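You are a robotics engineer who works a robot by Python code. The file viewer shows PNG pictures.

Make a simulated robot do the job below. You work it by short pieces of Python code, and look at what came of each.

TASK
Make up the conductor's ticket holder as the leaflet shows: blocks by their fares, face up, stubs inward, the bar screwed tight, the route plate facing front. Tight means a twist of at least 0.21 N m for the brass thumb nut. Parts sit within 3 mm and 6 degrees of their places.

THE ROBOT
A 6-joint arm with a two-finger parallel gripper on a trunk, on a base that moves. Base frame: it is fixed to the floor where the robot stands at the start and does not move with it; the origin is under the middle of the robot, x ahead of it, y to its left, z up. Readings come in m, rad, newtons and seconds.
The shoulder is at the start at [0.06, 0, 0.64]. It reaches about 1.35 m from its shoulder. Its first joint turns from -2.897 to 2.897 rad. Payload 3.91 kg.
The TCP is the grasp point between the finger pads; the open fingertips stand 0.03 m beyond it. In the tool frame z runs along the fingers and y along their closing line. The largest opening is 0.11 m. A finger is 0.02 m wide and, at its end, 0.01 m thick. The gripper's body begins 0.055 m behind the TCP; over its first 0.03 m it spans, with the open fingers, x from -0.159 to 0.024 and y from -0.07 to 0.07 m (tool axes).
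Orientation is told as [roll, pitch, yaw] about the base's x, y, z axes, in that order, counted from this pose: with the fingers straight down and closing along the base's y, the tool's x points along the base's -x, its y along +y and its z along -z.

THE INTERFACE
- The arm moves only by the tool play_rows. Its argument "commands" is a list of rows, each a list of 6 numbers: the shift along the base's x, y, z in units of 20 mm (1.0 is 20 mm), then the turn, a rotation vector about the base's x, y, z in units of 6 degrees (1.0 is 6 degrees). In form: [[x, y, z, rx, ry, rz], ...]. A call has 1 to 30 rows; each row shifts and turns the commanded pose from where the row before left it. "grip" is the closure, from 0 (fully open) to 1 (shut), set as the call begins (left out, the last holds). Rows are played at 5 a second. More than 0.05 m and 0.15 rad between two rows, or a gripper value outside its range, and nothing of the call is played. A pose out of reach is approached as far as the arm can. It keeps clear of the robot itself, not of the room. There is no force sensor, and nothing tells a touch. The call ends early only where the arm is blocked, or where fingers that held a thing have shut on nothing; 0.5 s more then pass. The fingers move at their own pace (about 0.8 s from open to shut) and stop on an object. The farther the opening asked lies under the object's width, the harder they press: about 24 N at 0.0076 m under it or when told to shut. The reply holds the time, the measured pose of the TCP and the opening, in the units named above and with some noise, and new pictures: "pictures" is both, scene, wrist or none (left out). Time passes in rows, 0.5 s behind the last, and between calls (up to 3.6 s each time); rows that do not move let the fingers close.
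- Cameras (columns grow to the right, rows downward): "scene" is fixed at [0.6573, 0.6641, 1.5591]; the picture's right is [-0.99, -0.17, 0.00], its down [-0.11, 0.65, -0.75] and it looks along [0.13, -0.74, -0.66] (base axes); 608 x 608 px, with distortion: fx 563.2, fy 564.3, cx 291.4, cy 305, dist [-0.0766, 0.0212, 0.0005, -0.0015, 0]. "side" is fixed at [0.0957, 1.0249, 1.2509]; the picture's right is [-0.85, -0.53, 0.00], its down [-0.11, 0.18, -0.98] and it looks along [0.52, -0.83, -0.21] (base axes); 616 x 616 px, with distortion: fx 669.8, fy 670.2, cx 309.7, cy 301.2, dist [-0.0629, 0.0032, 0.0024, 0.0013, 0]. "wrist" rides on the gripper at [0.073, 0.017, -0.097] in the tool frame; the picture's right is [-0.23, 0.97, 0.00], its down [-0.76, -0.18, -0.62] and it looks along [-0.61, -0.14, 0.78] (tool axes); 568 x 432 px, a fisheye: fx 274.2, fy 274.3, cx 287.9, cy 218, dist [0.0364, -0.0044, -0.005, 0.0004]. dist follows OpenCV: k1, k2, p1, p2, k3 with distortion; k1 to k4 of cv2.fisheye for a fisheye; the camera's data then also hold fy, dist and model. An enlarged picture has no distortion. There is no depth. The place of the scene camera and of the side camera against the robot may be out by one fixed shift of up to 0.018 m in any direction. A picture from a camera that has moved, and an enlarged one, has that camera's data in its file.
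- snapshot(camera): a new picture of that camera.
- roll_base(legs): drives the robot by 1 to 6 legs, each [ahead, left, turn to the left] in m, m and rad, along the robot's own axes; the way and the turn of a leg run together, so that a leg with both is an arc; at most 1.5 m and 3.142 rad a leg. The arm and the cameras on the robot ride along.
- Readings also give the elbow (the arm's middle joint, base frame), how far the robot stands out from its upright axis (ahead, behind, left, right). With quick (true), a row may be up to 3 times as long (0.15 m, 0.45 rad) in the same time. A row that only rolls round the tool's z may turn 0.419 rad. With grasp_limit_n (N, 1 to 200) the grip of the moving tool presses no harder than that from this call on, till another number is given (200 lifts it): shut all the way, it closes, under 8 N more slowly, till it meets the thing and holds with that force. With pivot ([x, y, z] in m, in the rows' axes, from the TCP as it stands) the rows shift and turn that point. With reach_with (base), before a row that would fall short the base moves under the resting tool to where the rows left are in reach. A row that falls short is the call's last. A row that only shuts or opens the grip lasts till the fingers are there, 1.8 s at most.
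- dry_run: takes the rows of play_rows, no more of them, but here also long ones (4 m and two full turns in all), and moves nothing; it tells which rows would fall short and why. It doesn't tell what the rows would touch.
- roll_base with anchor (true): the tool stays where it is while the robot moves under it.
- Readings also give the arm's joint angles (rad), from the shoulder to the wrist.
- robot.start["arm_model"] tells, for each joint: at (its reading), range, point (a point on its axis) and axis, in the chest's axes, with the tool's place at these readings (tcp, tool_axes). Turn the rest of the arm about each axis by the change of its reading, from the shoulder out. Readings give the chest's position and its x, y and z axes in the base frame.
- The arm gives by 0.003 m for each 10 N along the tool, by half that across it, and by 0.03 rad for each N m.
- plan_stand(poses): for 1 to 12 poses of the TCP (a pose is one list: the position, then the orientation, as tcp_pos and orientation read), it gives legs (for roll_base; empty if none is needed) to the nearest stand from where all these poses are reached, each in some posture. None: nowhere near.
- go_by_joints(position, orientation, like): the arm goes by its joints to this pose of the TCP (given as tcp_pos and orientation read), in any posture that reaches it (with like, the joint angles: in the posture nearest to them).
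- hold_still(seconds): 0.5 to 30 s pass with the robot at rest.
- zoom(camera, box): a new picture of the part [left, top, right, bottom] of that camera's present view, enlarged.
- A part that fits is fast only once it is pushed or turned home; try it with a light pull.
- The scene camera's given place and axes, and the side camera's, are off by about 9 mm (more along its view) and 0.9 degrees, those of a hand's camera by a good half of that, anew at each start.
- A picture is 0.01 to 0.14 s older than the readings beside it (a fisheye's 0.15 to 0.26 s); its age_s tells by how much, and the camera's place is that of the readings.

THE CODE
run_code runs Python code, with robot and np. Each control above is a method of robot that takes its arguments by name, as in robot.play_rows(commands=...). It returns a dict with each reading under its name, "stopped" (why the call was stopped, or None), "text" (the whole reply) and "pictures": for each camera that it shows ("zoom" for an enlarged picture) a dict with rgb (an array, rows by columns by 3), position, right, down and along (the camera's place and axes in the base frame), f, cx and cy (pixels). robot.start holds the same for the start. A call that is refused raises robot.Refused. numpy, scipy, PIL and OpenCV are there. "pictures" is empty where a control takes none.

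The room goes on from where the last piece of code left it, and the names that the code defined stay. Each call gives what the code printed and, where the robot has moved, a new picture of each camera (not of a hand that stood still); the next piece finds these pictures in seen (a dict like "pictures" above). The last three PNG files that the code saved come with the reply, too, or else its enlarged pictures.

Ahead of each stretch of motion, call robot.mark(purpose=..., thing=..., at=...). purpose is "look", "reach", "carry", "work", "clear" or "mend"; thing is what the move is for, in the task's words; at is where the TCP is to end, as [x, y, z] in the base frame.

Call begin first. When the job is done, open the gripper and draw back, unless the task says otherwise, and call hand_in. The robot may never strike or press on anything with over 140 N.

Request:
begin()

```text
The code runs in /workdir/runs/start0.
t: 0.0
tcp_pos: [0.4313, -0.4081, 1.1442]
orientation: [-0.001, 0.001, 0.001]
opening: 0.1101
joint angles: [0.834, -0.056, 0.0, 1.496, 0.0, 1.7, -0.834]
elbow: [0.0691, -0.0103, 1.2327]
robot x, y, heading: [0.0001, 0.0004, -0.001]
stands out: [0.593, 0.305, 0.305, 0.478]
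chest position: [0.0604, -0.0007, 0.6387]
chest axes: [[1.0, 0.0, -0.0021], [0.0, 1.0, 0.0013], [0.0021, -0.0013, 1.0]]
at 0 s; pictures: scene, wrist, side
```

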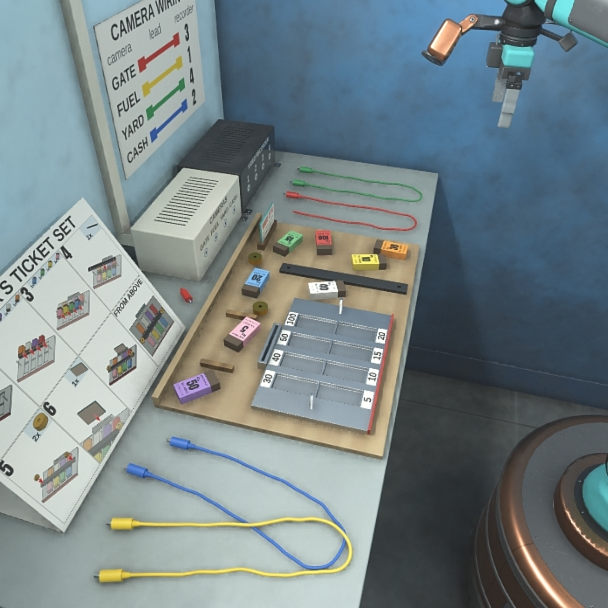

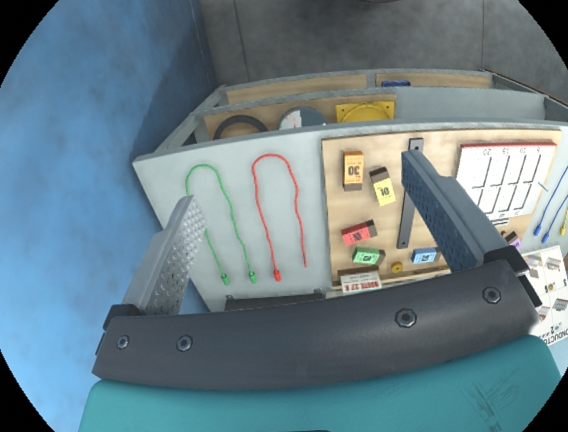

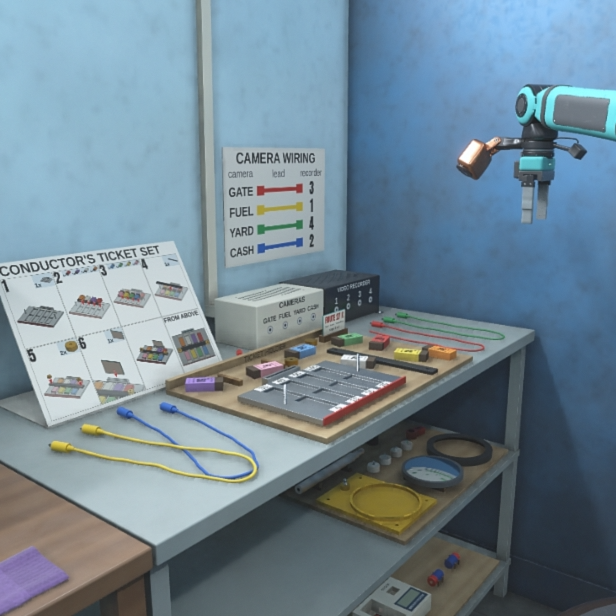

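```python
print(robot.start.keys())
print(robot.start['text'])
print(robot.start['arm_model'])
from PIL import Image
def save(p,name):
    Image.fromarray(np.asarray(p['rgb']).astype(np.uint8)).save(name)
def zm(cam,box,name=None):
    r=robot.zoom(camera=cam,box=box)
    p=r['pictures']['zoom']
    if name: save(p,name)
    return p
p=zm('side',[0,230,220,450],'a.png')
print({k:(v if k!='rgb' else v.shape) for k,v in p.items()})
p=zm('scene',[140,190,430,480],'b.png')
p=zm('side',[160,250,480,460],'c.png')
print({k:(v if k!='rgb' else v.shape) for k,v in p.items()})
```

```text
dict_keys(['stopped', 'text', 't', 'tcp_pos', 'orientation', 'opening', 'joint angles', 'elbow', 'robot x, y, heading', 'stands out', 'chest position', 'chest axes', 'pictures', 'arm_model'])
t: 0.0
tcp_pos: [0.4313, -0.4081, 1.1442]
orientation: [-0.001, 0.001, 0.001]
opening: 0.1101
joint angles: [0.834, -0.056, 0.0, 1.496, 0.0, 1.7, -0.834]
elbow: [0.0691, -0.0103, 1.2327]
robot x, y, heading: [0.0001, 0.0004, -0.001]
stands out: [0.593, 0.305, 0.305, 0.478]
chest position: [0.0604, -0.0007, 0.6387]
chest axes: [[1.0, 0.0, -0.0021], [0.0, 1.0, 0.0013], [0.0021, -0.0013, 1.0]]
{'at': [0.83409, -0.05637, 0.0, 1.49662, 0.00052, 1.7003, -0.83392], 'range': [[-2.86234, 2.86234], [-1.46608, 2.05949], [0.0, 0.0], [0.03491, 2.56563], [-2.86234, 2.86234], [-2.00713, 2.00713], [-3.00197, 3.00197]], 'point': [[-0.001, 0.0006, -0.1493], [-0.0014, 0.0008, 0.0007], [-0.0085, 0.0085, 0.1782], [0.0059, -0.0079, 0.5951], [0.1184, -0.1319, 0.6642], [0.3662, -0.4051, 0.7135], [0.3664, -0.4052, 0.6435]], 'axis': [[0.0021, -0.0013, -1.0], [0.7406, 0.6719, 0.0007], [0.0, 0.0, 0.0], [0.7406, 0.6719, 0.0007], [0.6659, -0.7342, 0.1326], [0.7406, 0.672, 0.0012], [0.0032, -0.0018, -1.0]], 'slides': [False, False, False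, False, False, False, False], 'tcp': [0.3668, -0.4054, 0.5085], 'tool_axes': [[-1.0, 0.0, -0.0032], [0.0, 1.0, -0.0018], [0.0032, -0.0018, -1.0]]}
{'position': array([0.0957, 1.0249, 1.2509]), 'right': array([-0.846 , -0.5332,  0.    ]), 'down': array([-0.1144,  0.1814, -0.9767]), 'along': array([ 0.5208, -0.8263, -0.2145]), 'f': 1830.3, 'cx': 861.3, 'cy': 201.1, 'age_s': 0.079, 'rgb': (616, 616, 3)}
{'position': array([0.0957, 1.0249, 1.2509]), 'right': array([-0.846 , -0.5332,  0.    ]), 'down': array([-0.1144,  0.1814, -0.9767]), 'along': array([ 0.5208, -0.8263, -0.2145]), 'f': 1281.6, 'cx': 288.2, 'cy': 204.6, 'age_s': 0.079, 'rgb': (616, 616, 3)}
at 0 s; pictures: a.png, b.png, c.png
```

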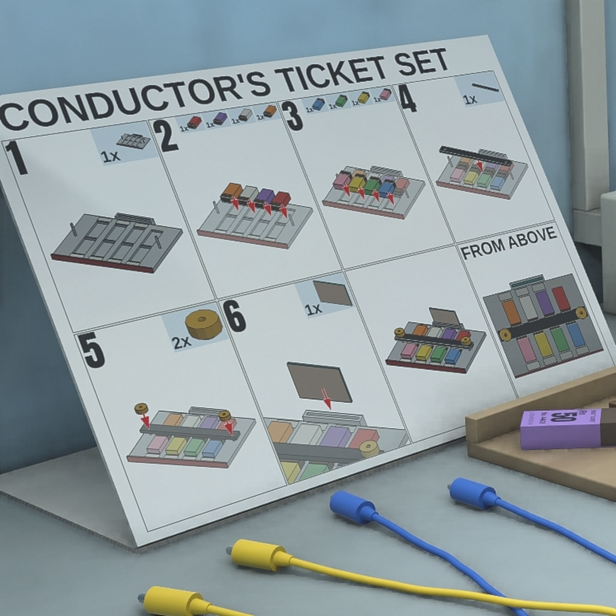

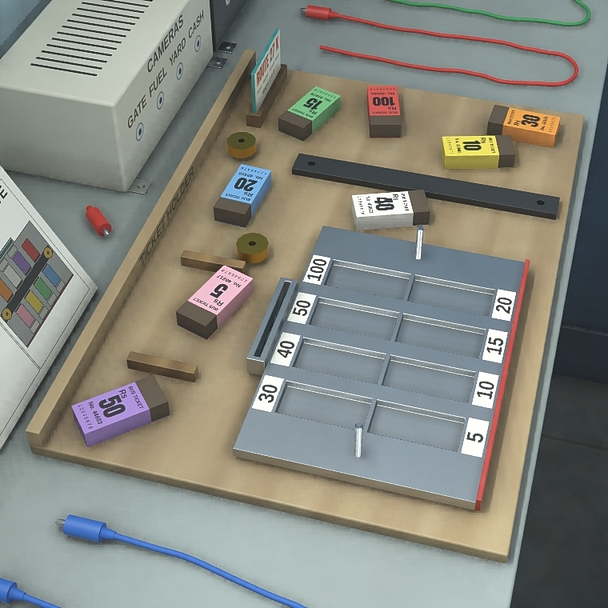

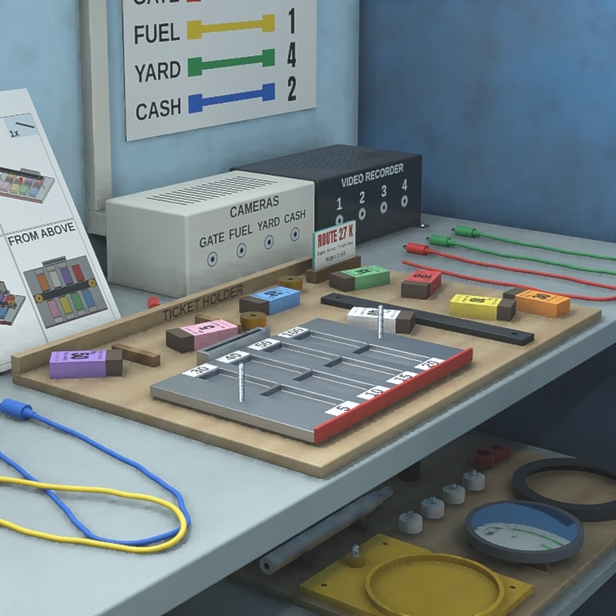

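```python
p=zm('side',[0,265,105,370],'a.png')
p=zm('side',[95,245,200,350],'b.png')
p=zm('side',[120,300,225,405],'c.png')
```

```text
at 0 s; pictures: a.png, b.png, c.png
```

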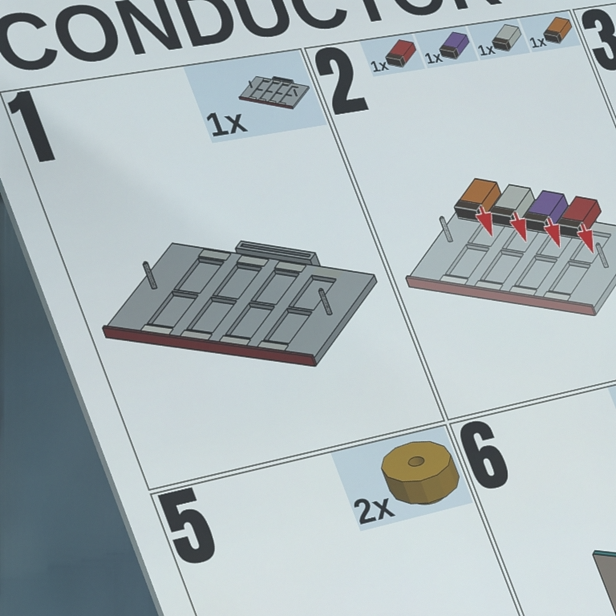

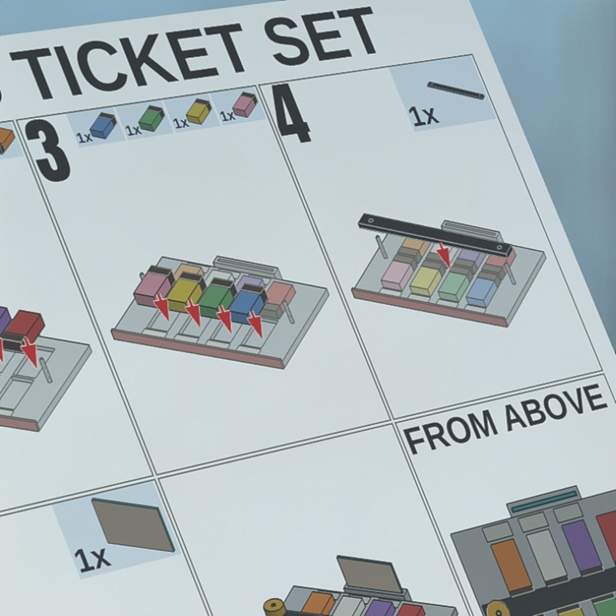

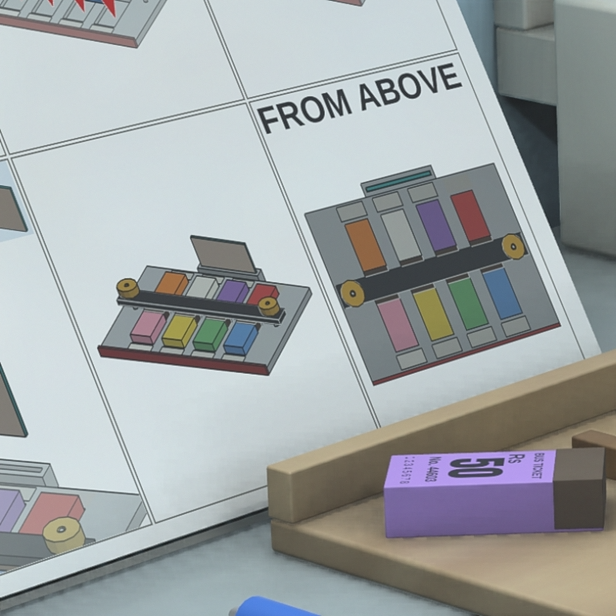

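```python
p=zm('side',[30,320,140,430],'a.png')
p=zm('scene',[90,270,190,390],'b.png')
p=zm('scene',[20,390,130,510],'c.png')
```

```text
at 0 s; pictures: a.png, b.png, c.png
```

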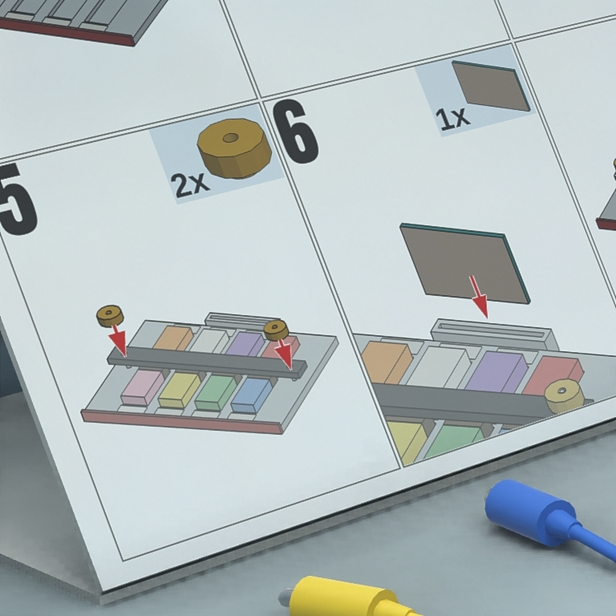

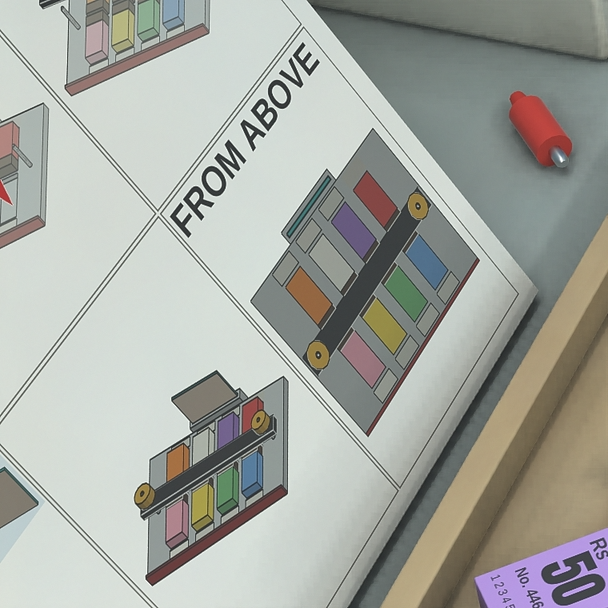

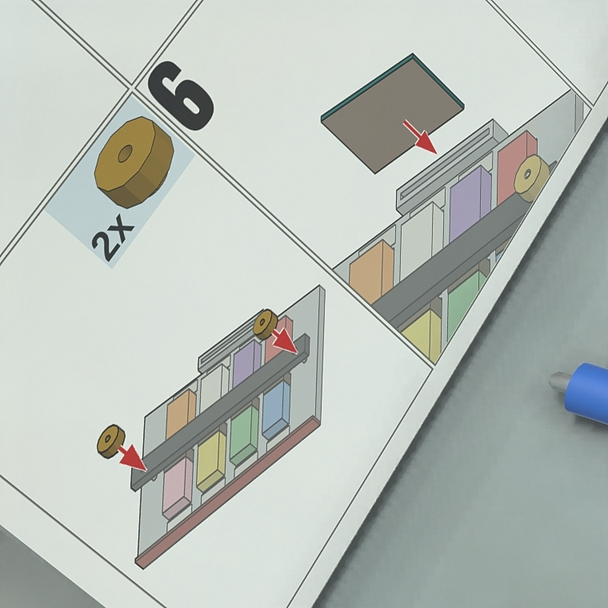

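```python
Z={}
Z['s1']=zm('scene',[240,195,342,297],'a.png')
Z['s2']=zm('scene',[320,215,422,317],'b.png')
Z['s3']=zm('scene',[165,305,267,407],'c.png')
```

```text
at 0 s; pictures: a.png, b.png, c.png
```

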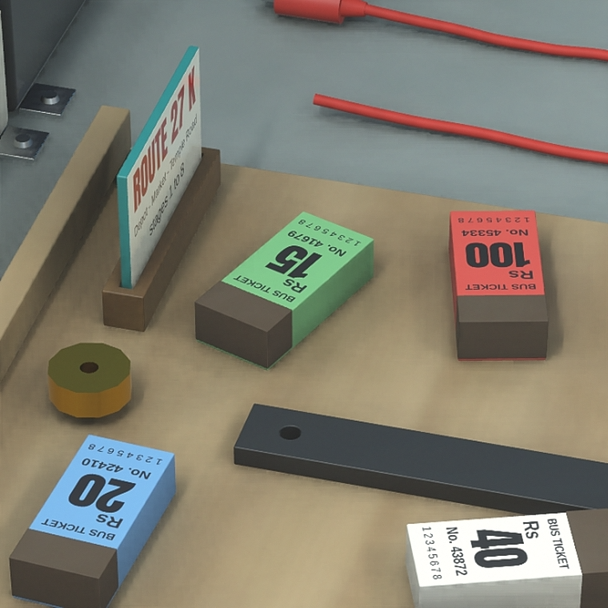

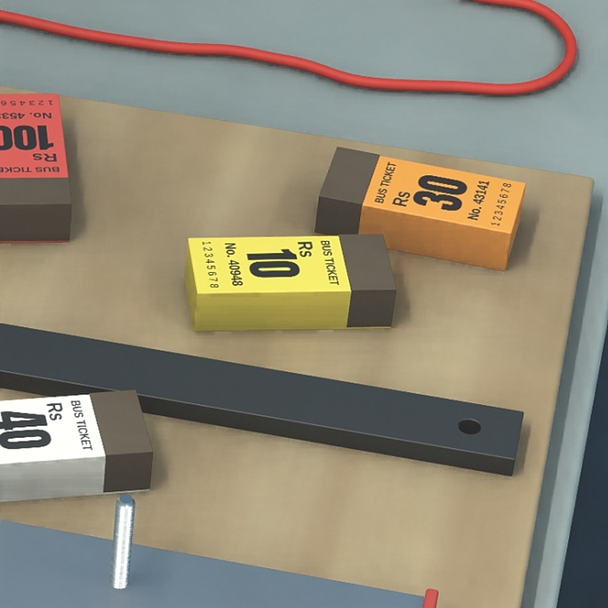

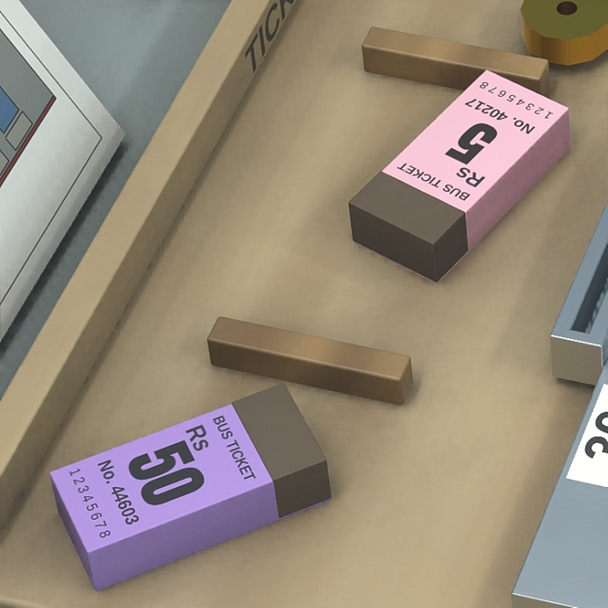

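```python
Z['s4']=zm('scene',[245,285,405,445],'a.png')
Z['s5']=zm('scene',[240,280,342,382],'b.png')
Z['s6']=zm('scene',[280,340,382,442],'c.png')
```

```text
at 0 s; pictures: a.png, b.png, c.png
```

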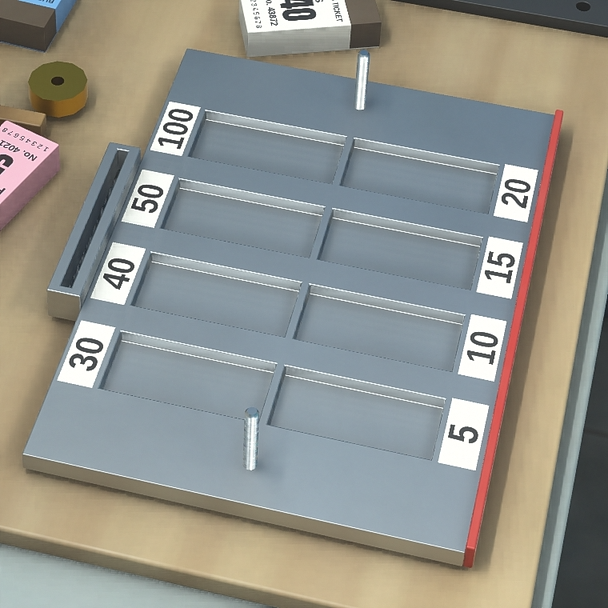

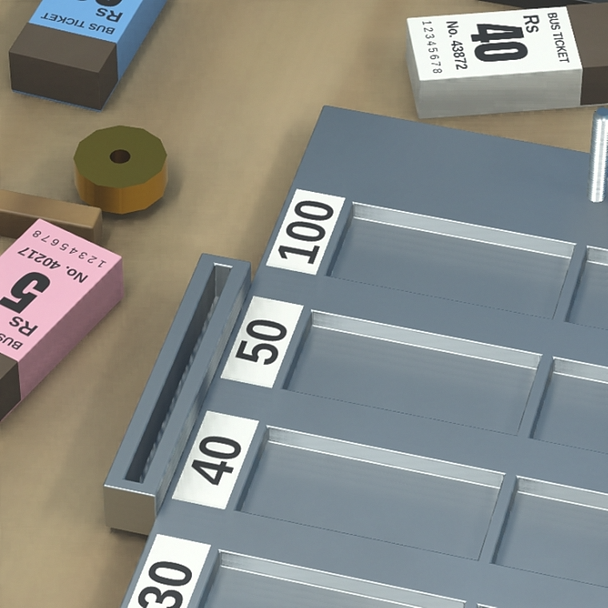

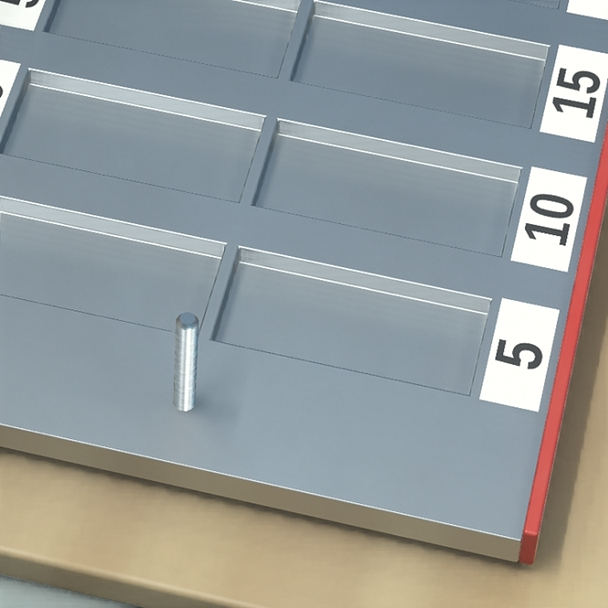

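```python
Z['d1']=zm('side',[180,335,283,438],'a.png')
Z['d2']=zm('side',[270,295,373,398],'b.png')
Z['d3']=zm('side',[360,310,463,413],'c.png')
```

```text
at 0 s; pictures: a.png, b.png, c.png
```

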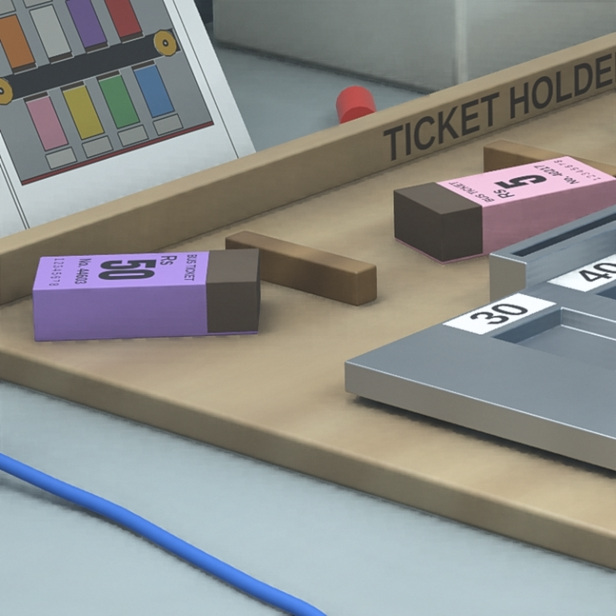

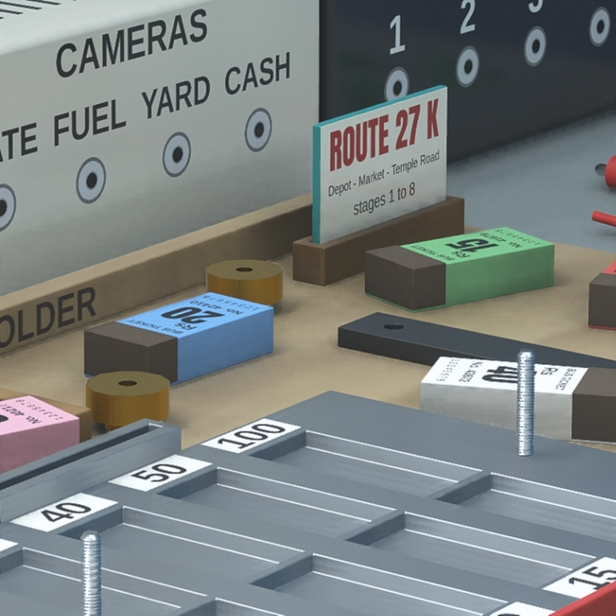

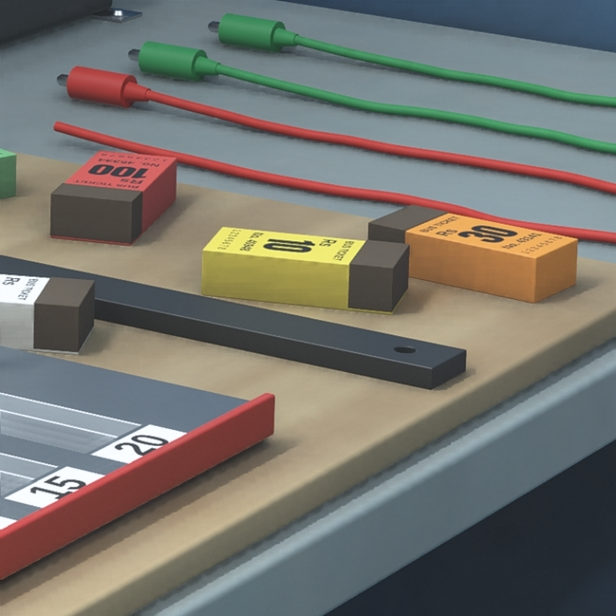

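```python
Z['d4']=zm('side',[230,335,333,438],'a.png')
Z['d5']=zm('side',[310,335,413,438],'b.png')
Z['w1']=zm('wrist',[310,125,450,305],'c.png')
for k in ['w1','s1','d1']:
    print({a:(v if a!='rgb' else v.shape) for a,v in Z[k].items()})
for k,p in robot.start['pictures'].items():
    print(k,{a:(v if a!='rgb' else v.shape) for a,v in p.items()})
```

```text
{'position': array([ 0.3581, -0.3932,  1.2415]), 'right': array([ 2.271e-01,  9.738e-01, -3.000e-04]), 'down': array([ 0.7617, -0.1774,  0.6232]), 'along': array([ 0.6068, -0.1418, -0.7821]), 'f': 744.4, 'cx': -2.8, 'cy': 294.0, 'age_s': 0.229, 'rgb': (568, 568, 3)}
{'position': array([0.6573, 0.6641, 1.5591]), 'right': array([-0.9852, -0.1715,  0.    ]), 'down': array([-0.1132,  0.6503, -0.7512]), 'along': array([ 0.1288, -0.74  , -0.6601]), 'f': 3345.5, 'cx': 306.0, 'cy': 655.0, 'age_s': 0.042, 'rgb': (608, 608, 3)}
{'position': array([0.0957, 1.0249, 1.2509]), 'right': array([-0.846 , -0.5332,  0.    ]), 'down': array([-0.1144,  0.1814, -0.9767]), 'along': array([ 0.5208, -0.8263, -0.2145]), 'f': 3979.5, 'cx': 774.4, 'cy': -200.0, 'age_s': 0.079, 'rgb': (616, 616, 3)}
scene {'position': array([0.6573, 0.6641, 1.5591]), 'right': array([-0.9852, -0.1715,  0.    ]), 'down': array([-0.1132,  0.6503, -0.7512]), 'along': array([ 0.1288, -0.74  , -0.6601]), 'f': 563.2, 'cx': 291.4, 'cy': 305.0, 'fy': 564.3, 'dist': array([-0.0766,  0.0212,  0.0005, -0.0015,  0.    ]), 'model': 'radial', 'age_s': 0.042, 'rgb': (608, 608, 3)}
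wrist {'position': array([ 0.3581, -0.3932,  1.2415]), 'right': array([ 2.271e-01,  9.738e-01, -3.000e-04]), 'down': array([ 0.7617, -0.1774,  0.6232]), 'along': array([ 0.6068, -0.1418, -0.7821]), 'f': 274.2, 'cx': 287.9, 'cy': 218.0, 'fy': 274.3, 'dist': array([ 0.0364, -0.0044, -0.005 ,  0.0004]), 'model': 'fisheye', 'age_s': 0.229, 'rgb': (432, 568, 3)}
side {'position': array([0.0957, 1.0249, 1.2509]), 'right': array([-0.846 , -0.5332,  0.    ]), 'down': array([-0.1144,  0.1814, -0.9767]), 'along': array([ 0.5208, -0.8263, -0.2145]), 'f': 669.8, 'cx': 309.7, 'cy': 301.2, 'fy': 670.2, 'dist': array([-0.0629,  0.0032,  0.0024,  0.0013,  0.    ]), 'model': 'radial', 'age_s': 0.079, 'rgb': (616, 616, 3)}
at 0 s; pictures: a.png, b.png, c.png
```

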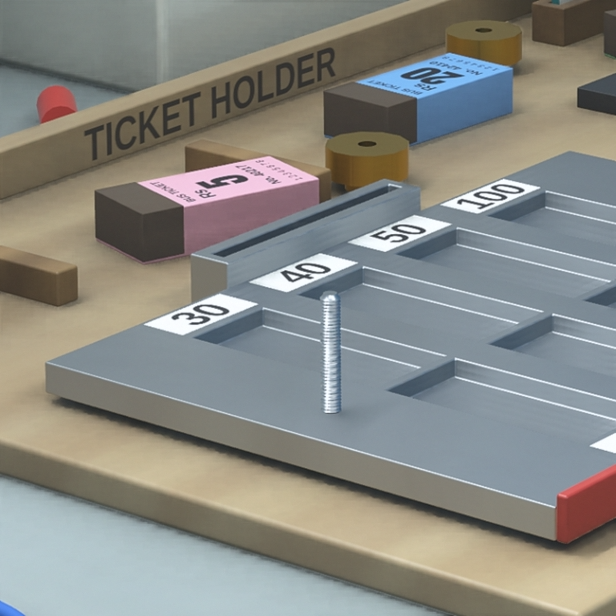

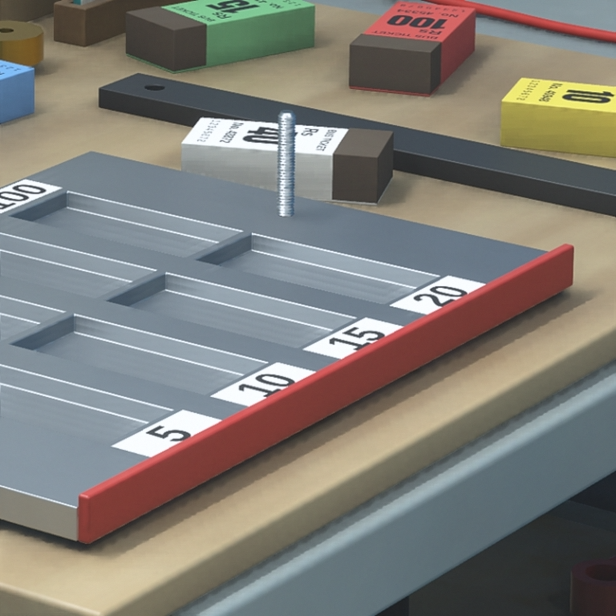

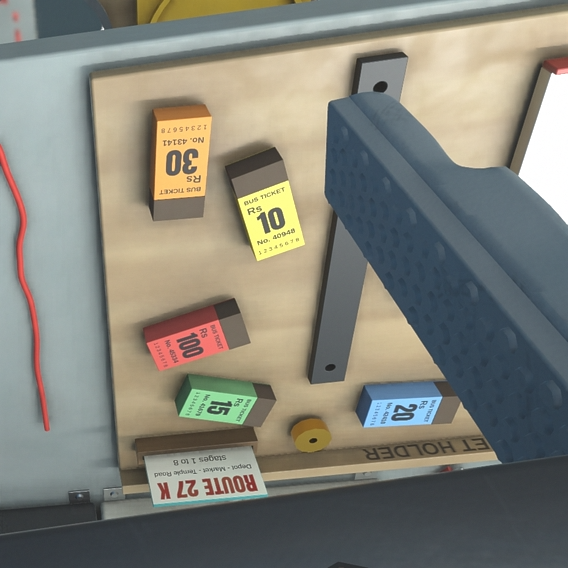

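```python
Z['g1']=zm('side',[440,70,616,246],'a.png')
Z['g2']=zm('scene',[420,0,590,170],'b.png')
Z['w2']=zm('wrist',[440,125,568,255],'c.png')
```

```text
at 0 s; pictures: a.png, b.png, c.png
```

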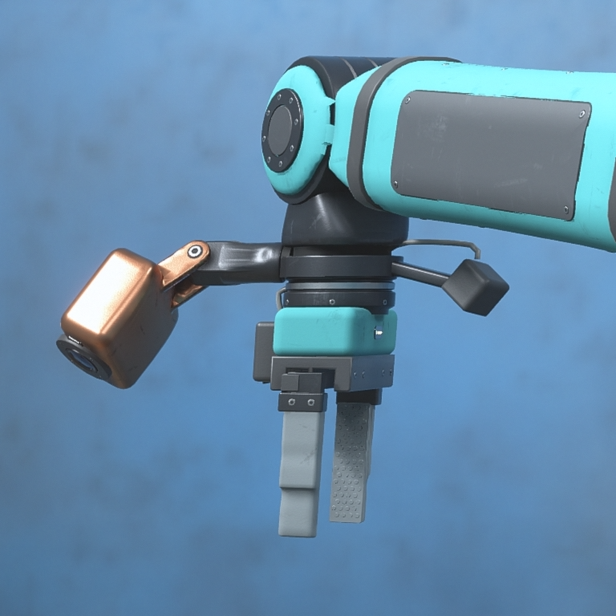

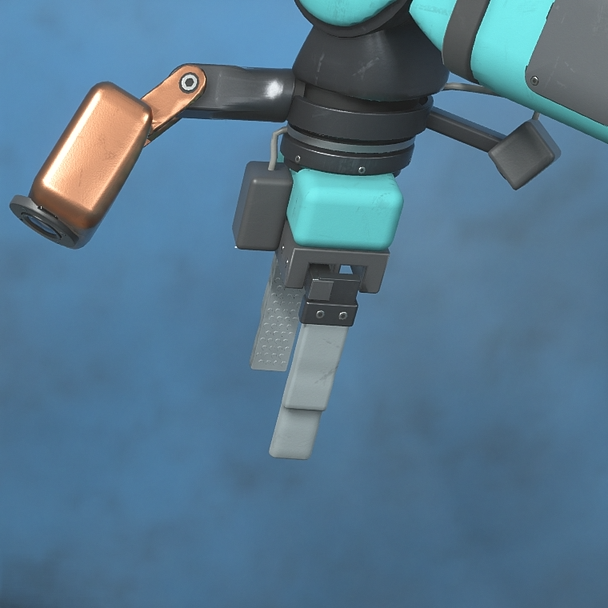

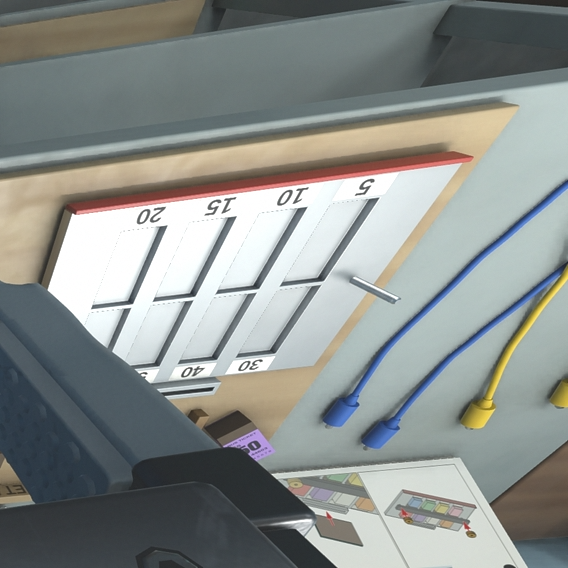

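```python
import cv2
from scipy.spatial.transform import Rotation as Rot
from scipy.optimize import least_squares
np.set_printoptions(precision=4,suppress=True,linewidth=150)
def camR(p):
    M=np.array([p['right'],p['down'],p['along']]).T
    U,_,V=np.linalg.svd(M); return U@V
def ray0(p,uv):
    d=camR(p)@np.array([(uv[0]-p['cx'])/p['f'],(uv[1]-p['cy'])/p['f'],1]); return np.array(p['position']),d/np.linalg.norm(d)
def tri(rays):
    A=np.zeros((3,3));b=np.zeros(3)
    for o,d in rays:
        M=np.eye(3)-np.outer(d,d);A+=M;b+=M@o
    X=np.linalg.solve(A,b)
    return X,[np.linalg.norm(np.cross(X-o,d))*1000 for o,d in rays]
OBS={
'studL_top':{'s6':(187,319),'d4':(331,295),'w2':(398,300)},
'studL_base':{'s6':(184,406),'d4':(332,410),'w2':(353,280)},
'studR_top':{'s2':(126,499),'d5':(287,114)},
'studR_base':{'s2':(120,584),'d5':(286,213)},
'nutA':{'s1':(89,367),'d2':(244,269),'w1':(313,439)},
'nutB':{'s5':(120,156),'d2':(128,383)},
'hole1':{'s1':(290,433),'d2':(394,326),'w1':(330,367)},
'hole2':{'s2':(469,427),'d3':(405,350),'w1':(380,86)},
'hRL':{'s3':(513,594),'d4':(46,362),'w2':(313,366)},
'hRR':{'s5':(324,106),'d2':(331,391)},
'hFL':{'s6':(521,541),'d4':(556,508)},
'o1':{'s2':(526,183),'d3':(577,238),'w1':(155,120)},
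'o2':{'s2':(516,235),'d3':(537,257),'w1':(212,117)},
'y1':{'s2':(188,238),'d3':(220,228),'w1':(258,261)},
'y2':{'s2':(196,293),'d3':(202,252),'w1':(305,246)},
'r1':{'s1':(450,211),'d3':(97,152),'w1':(160,372)},
'r2':{'s1':(535,211),'d3':(176,156),'w1':(146,343)},
'g1':{'s1':(305,212),'d2':(504,225),'w1':(180,416)},
'g2':{'s1':(373,238),'d2':(554,236),'w1':(191,388)},
'b1':{'s1':(89,435),'d2':(211,293),'w1':(366,427)},
'b2':{'s1':(175,453),'d2':(273,305),'w1':(372,400)},
'p1':{'s3':(51,472),'d1':(39,257)},
'p2':{'s3':(88,553),'d1':(33,289)},
'k1':{'s3':(487,70),'d4':(265,155)},
'k2':{'s3':(569,108),'d4':(319,174)},
'pl1':{'s1':(126,178),'d2':(320,125),'w1':(268,495)},
'pl2':{'s1':(199,47),'d2':(447,87),'w1':(153,503)},
}
for k,o in OBS.items():
    X,e=tri([ray0(Z[i],uv) for i,uv in o.items()])
    X2,e2=tri([ray0(Z[i],uv) for i,uv in o.items() if i[0]!='w'])
    print(k,X,np.round(e,1),X2,np.round(e2,1))
```

```text
studL_top [0.7154 0.1115 0.8686] [16.1  8.9 12.5] [0.7297 0.0892 0.8552] [6.9 6.9]
studL_base [0.7159 0.1114 0.8332] [15.3  8.7 11.5] [0.7294 0.0898 0.819 ] [6.7 6.7]
studR_top [ 0.7086 -0.1474  0.856 ] [9.1 9.1] [ 0.7086 -0.1474  0.856 ] [9.1 9.1]
studR_base [ 0.7082 -0.1465  0.8203] [8.8 8.8] [ 0.7082 -0.1465  0.8203] [8.8 8.8]
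nutA [ 0.8925 -0.2529  0.8385] [20.4 11.4 11.4] [ 0.913  -0.2941  0.8214] [11.2 11.2]
nutB [ 0.8663 -0.1383  0.8211] [9.5 9.5] [ 0.8663 -0.1383  0.8211] [9.5 9.5]
hole1 [ 0.8176 -0.2399  0.8303] [19.3 11.2 10.9] [ 0.8348 -0.278   0.8138] [10.6 10.6]
hole2 [ 0.5879 -0.2218  0.83  ] [16.7 11.2 10.6] [ 0.5977 -0.253   0.8155] [9.6 9.6]
hRL [0.8116 0.1236 0.8335] [16.9  9.3 11.8] [0.8288 0.0996 0.8176] [7.5 7.5]
hRR [ 0.8046 -0.1784  0.8181] [9.5 9.5] [ 0.8046 -0.1784  0.8181] [9.5 9.5]
hFL [0.6341 0.1188 0.819 ] [6.4 6.4] [0.6341 0.1188 0.819 ] [6.4 6.4]
o1 [ 0.574  -0.3523  0.8402] [17.5 11.8 10.1] [ 0.5827 -0.386   0.8269] [11. 11.]
o2 [ 0.5777 -0.3197  0.8408] [16.6 11.8  8.8] [ 0.5857 -0.3515  0.8275] [10.8 10.8]
y1 [ 0.6924 -0.2952  0.84  ] [18.8 12.  10.3] [ 0.7048 -0.3319  0.8249] [11.3 11.3]
y2 [ 0.6863 -0.2649  0.8396] [18.3 11.8  9.8] [ 0.6986 -0.3017  0.8235] [10.6 10.6]
r1 [ 0.7813 -0.3695  0.8402] [20.3 12.7  9.9] [ 0.7966 -0.4122  0.8239] [12.4 12.4]
r2 [ 0.7497 -0.3765  0.8404] [19.4 11.7 10.2] [ 0.7634 -0.4161  0.8257] [11.7 11.7]
g1 [ 0.8346 -0.3584  0.8411] [20.1 12.  10.4] [ 0.8514 -0.3998  0.8256] [12.2 12.2]
g2 [ 0.806  -0.3474  0.8413] [19.2 10.4 11.4] [ 0.8217 -0.3855  0.8277] [10.9 10.9]
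b1 [ 0.8828 -0.2126  0.8406] [20.  11.6 10.8] [ 0.9036 -0.254   0.8221] [10.6 10.6]
b2 [ 0.8523 -0.2096  0.8401] [19.2 10.8 11.1] [ 0.8705 -0.2464  0.8243] [10.5 10.5]
p1 [0.9694 0.083  0.8213] [8.5 8.5] [0.9694 0.083  0.8213] [8.5 8.5]
p2 [0.9491 0.1089 0.8212] [7.8 7.8] [0.9491 0.1089 0.8212] [7.8 7.8]
k1 [ 0.8849 -0.1009  0.8236] [9.9 9.9] [ 0.8849 -0.1009  0.8236] [9.9 9.9]
k2 [ 0.8541 -0.0882  0.8245] [8.7 8.7] [ 0.8541 -0.0882  0.8245] [8.7 8.7]
pl1 [ 0.889  -0.3026  0.8868] [19.5 11.4  9.9] [ 0.9081 -0.3442  0.8716] [11.2 11.2]
pl2 [ 0.8811 -0.3921  0.8862] [20.9 12.  10.6] [ 0.9    -0.4373  0.8713] [12.5 12.5]
at 0 s; pictures: none, as the robot has not moved
```

```python
Z['dg']=zm('side',[485,135,588,238],'a.png')
Z['sg']=zm('scene',[460,35,562,137],'b.png')
Z['wg']=zm('wrist',[120,100,480,330],'c.png')
```

```text
at 0 s; pictures: a.png, b.png, c.png
```

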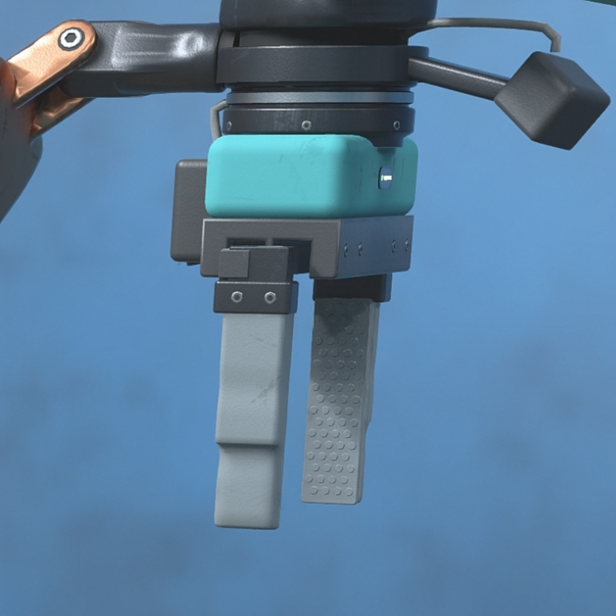

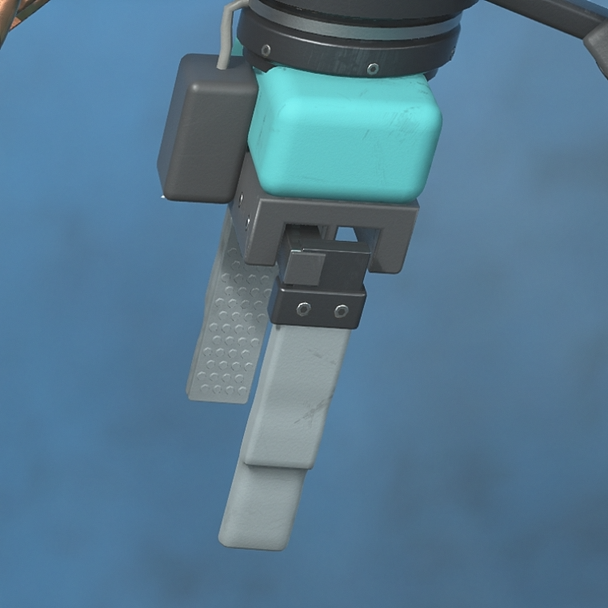

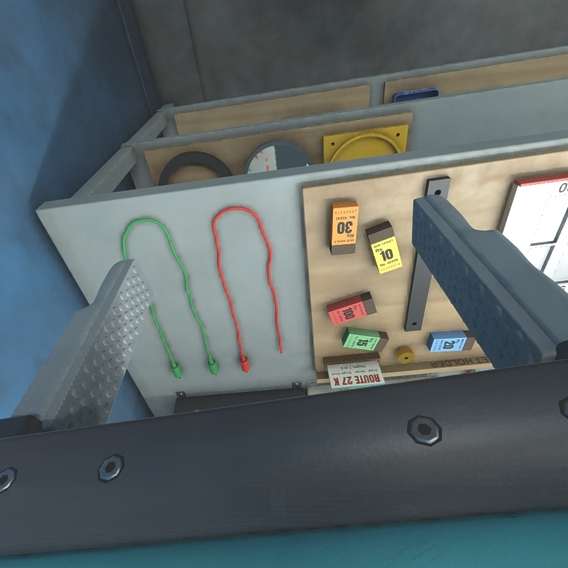

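```python
rs=[robot.snapshot(camera='wrist') for i in range(6)]
print(rs[0].keys()); print(rs[0]['text'])
for r in rs:
    p=r['pictures']['wrist']; print(p['position'],p['along'],p['right'],r.get('tcp_pos'),r.get('orientation'))
r=robot.zoom(camera='wrist',box=[140,170,240,270]); print(r.keys(), r['text']); Z['wl']=r['pictures']['zoom']; save(Z['wl'],'a.png')
Z['wr']=zm('wrist',[380,130,480,230],'b.png')
```

```text
dict_keys(['stopped', 'text', 'taken', 'pictures'])
taken
[ 0.3581 -0.3932  1.2415] [ 0.6068 -0.1418 -0.7821] [ 0.2271  0.9738 -0.0003] None None
[ 0.3581 -0.3932  1.2415] [ 0.6068 -0.1418 -0.7821] [ 0.2271  0.9738 -0.0003] None None
[ 0.3581 -0.3932  1.2415] [ 0.6068 -0.1418 -0.7821] [ 0.2271  0.9738 -0.0003] None None
[ 0.3581 -0.3932  1.2415] [ 0.6068 -0.1418 -0.7821] [ 0.2271  0.9738 -0.0003] None None
[ 0.3581 -0.3932  1.2415] [ 0.6068 -0.1418 -0.7821] [ 0.2271  0.9738 -0.0003] None None
[ 0.3581 -0.3932  1.2415] [ 0.6068 -0.1418 -0.7821] [ 0.2271  0.9738 -0.0003] None None
dict_keys(['stopped', 'text', '4.90 times; it has an f, cx and cy of its own', 'pictures']) 4.90 times; it has an f, cx and cy of its own
at 0 s; pictures: a.png, b.png
```

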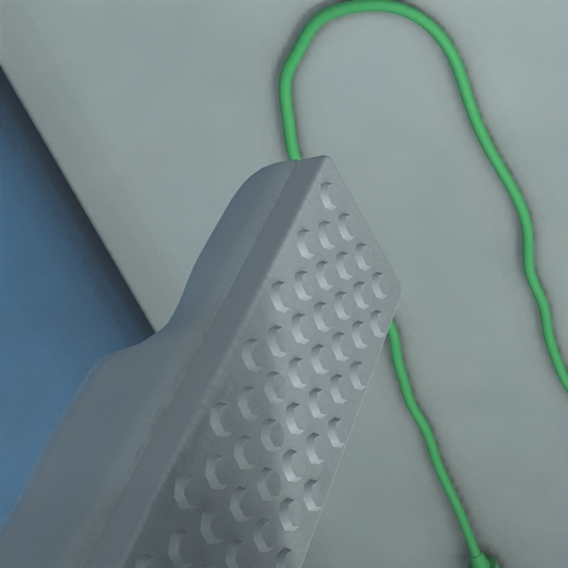

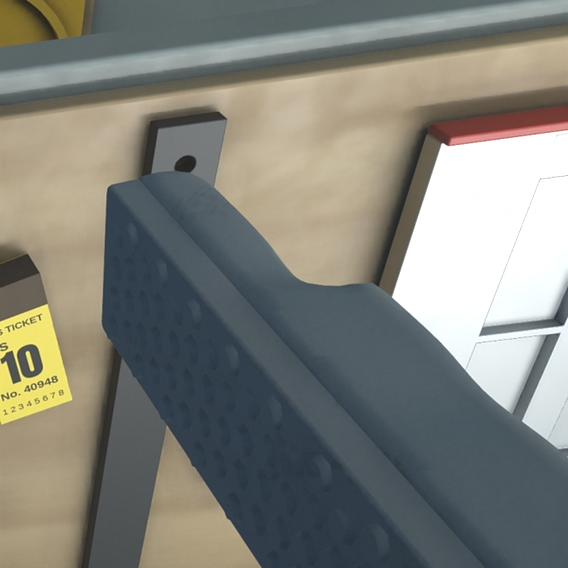

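```python
for i in range(5):
    r=robot.hold_still(seconds=0.5)
    p=robot.snapshot(camera='wrist')['pictures']['wrist']
    print(r['t'],r['tcp_pos'],r['orientation'],r['opening'],r['joint angles'],p['position'],p['along'],p['right'])
print(r['text'])
```

```text
0.5 [0.4314, -0.4084, 1.1438] [0.001, 0.001, 0.001] 0.1101 [0.834, -0.056, 0.0, 1.496, 0.0, 1.702, -0.834] [ 0.3582 -0.3936  1.2412] [ 0.6059 -0.1409 -0.7829] [0.2271 0.9739 0.0004]
1.0 [0.4314, -0.4085, 1.1438] [0.001, 0.001, 0.001] 0.1101 [0.834, -0.056, 0.0, 1.496, 0.0, 1.702, -0.834] [ 0.3582 -0.3936  1.2412] [ 0.6059 -0.1409 -0.7829] [0.2271 0.9738 0.0004]
1.5 [0.4314, -0.4084, 1.1438] [0.001, 0.001, 0.001] 0.1101 [0.834, -0.056, 0.0, 1.496, 0.0, 1.702, -0.834] [ 0.3582 -0.3936  1.2412] [ 0.606  -0.141  -0.7829] [0.2271 0.9738 0.0004]
2.0 [0.4314, -0.4085, 1.1438] [0.001, 0.001, 0.001] 0.1101 [0.834, -0.056, 0.0, 1.496, 0.0, 1.702, -0.834] [ 0.3582 -0.3936  1.2412] [ 0.606  -0.141  -0.7829] [0.2271 0.9738 0.0004]
2.5 [0.4314, -0.4085, 1.1438] [0.001, 0.001, 0.001] 0.1101 [0.834, -0.056, 0.0, 1.496, 0.0, 1.702, -0.834] [ 0.3582 -0.3936  1.2412] [ 0.606  -0.141  -0.7829] [0.2271 0.9738 0.0004]
t: 2.5
tcp_pos: [0.4314, -0.4085, 1.1438]
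orientation: [0.001, 0.001, 0.001]
opening: 0.1101
joint angles: [0.834, -0.056, 0.0, 1.496, 0.0, 1.702, -0.834]
elbow: [0.0661, -0.0083, 1.2321]
robot x, y, heading: [0.0001, 0.0004, -0.001]
stands out: [0.593, 0.305, 0.305, 0.479]
chest position: [0.0604, -0.0007, 0.6387]
chest axes: [[1.0, 0.0, -0.0021], [0.0, 1.0, 0.0013], [0.0021, -0.0013, 1.0]]
at 3 s; pictures: scene, wrist, side
```

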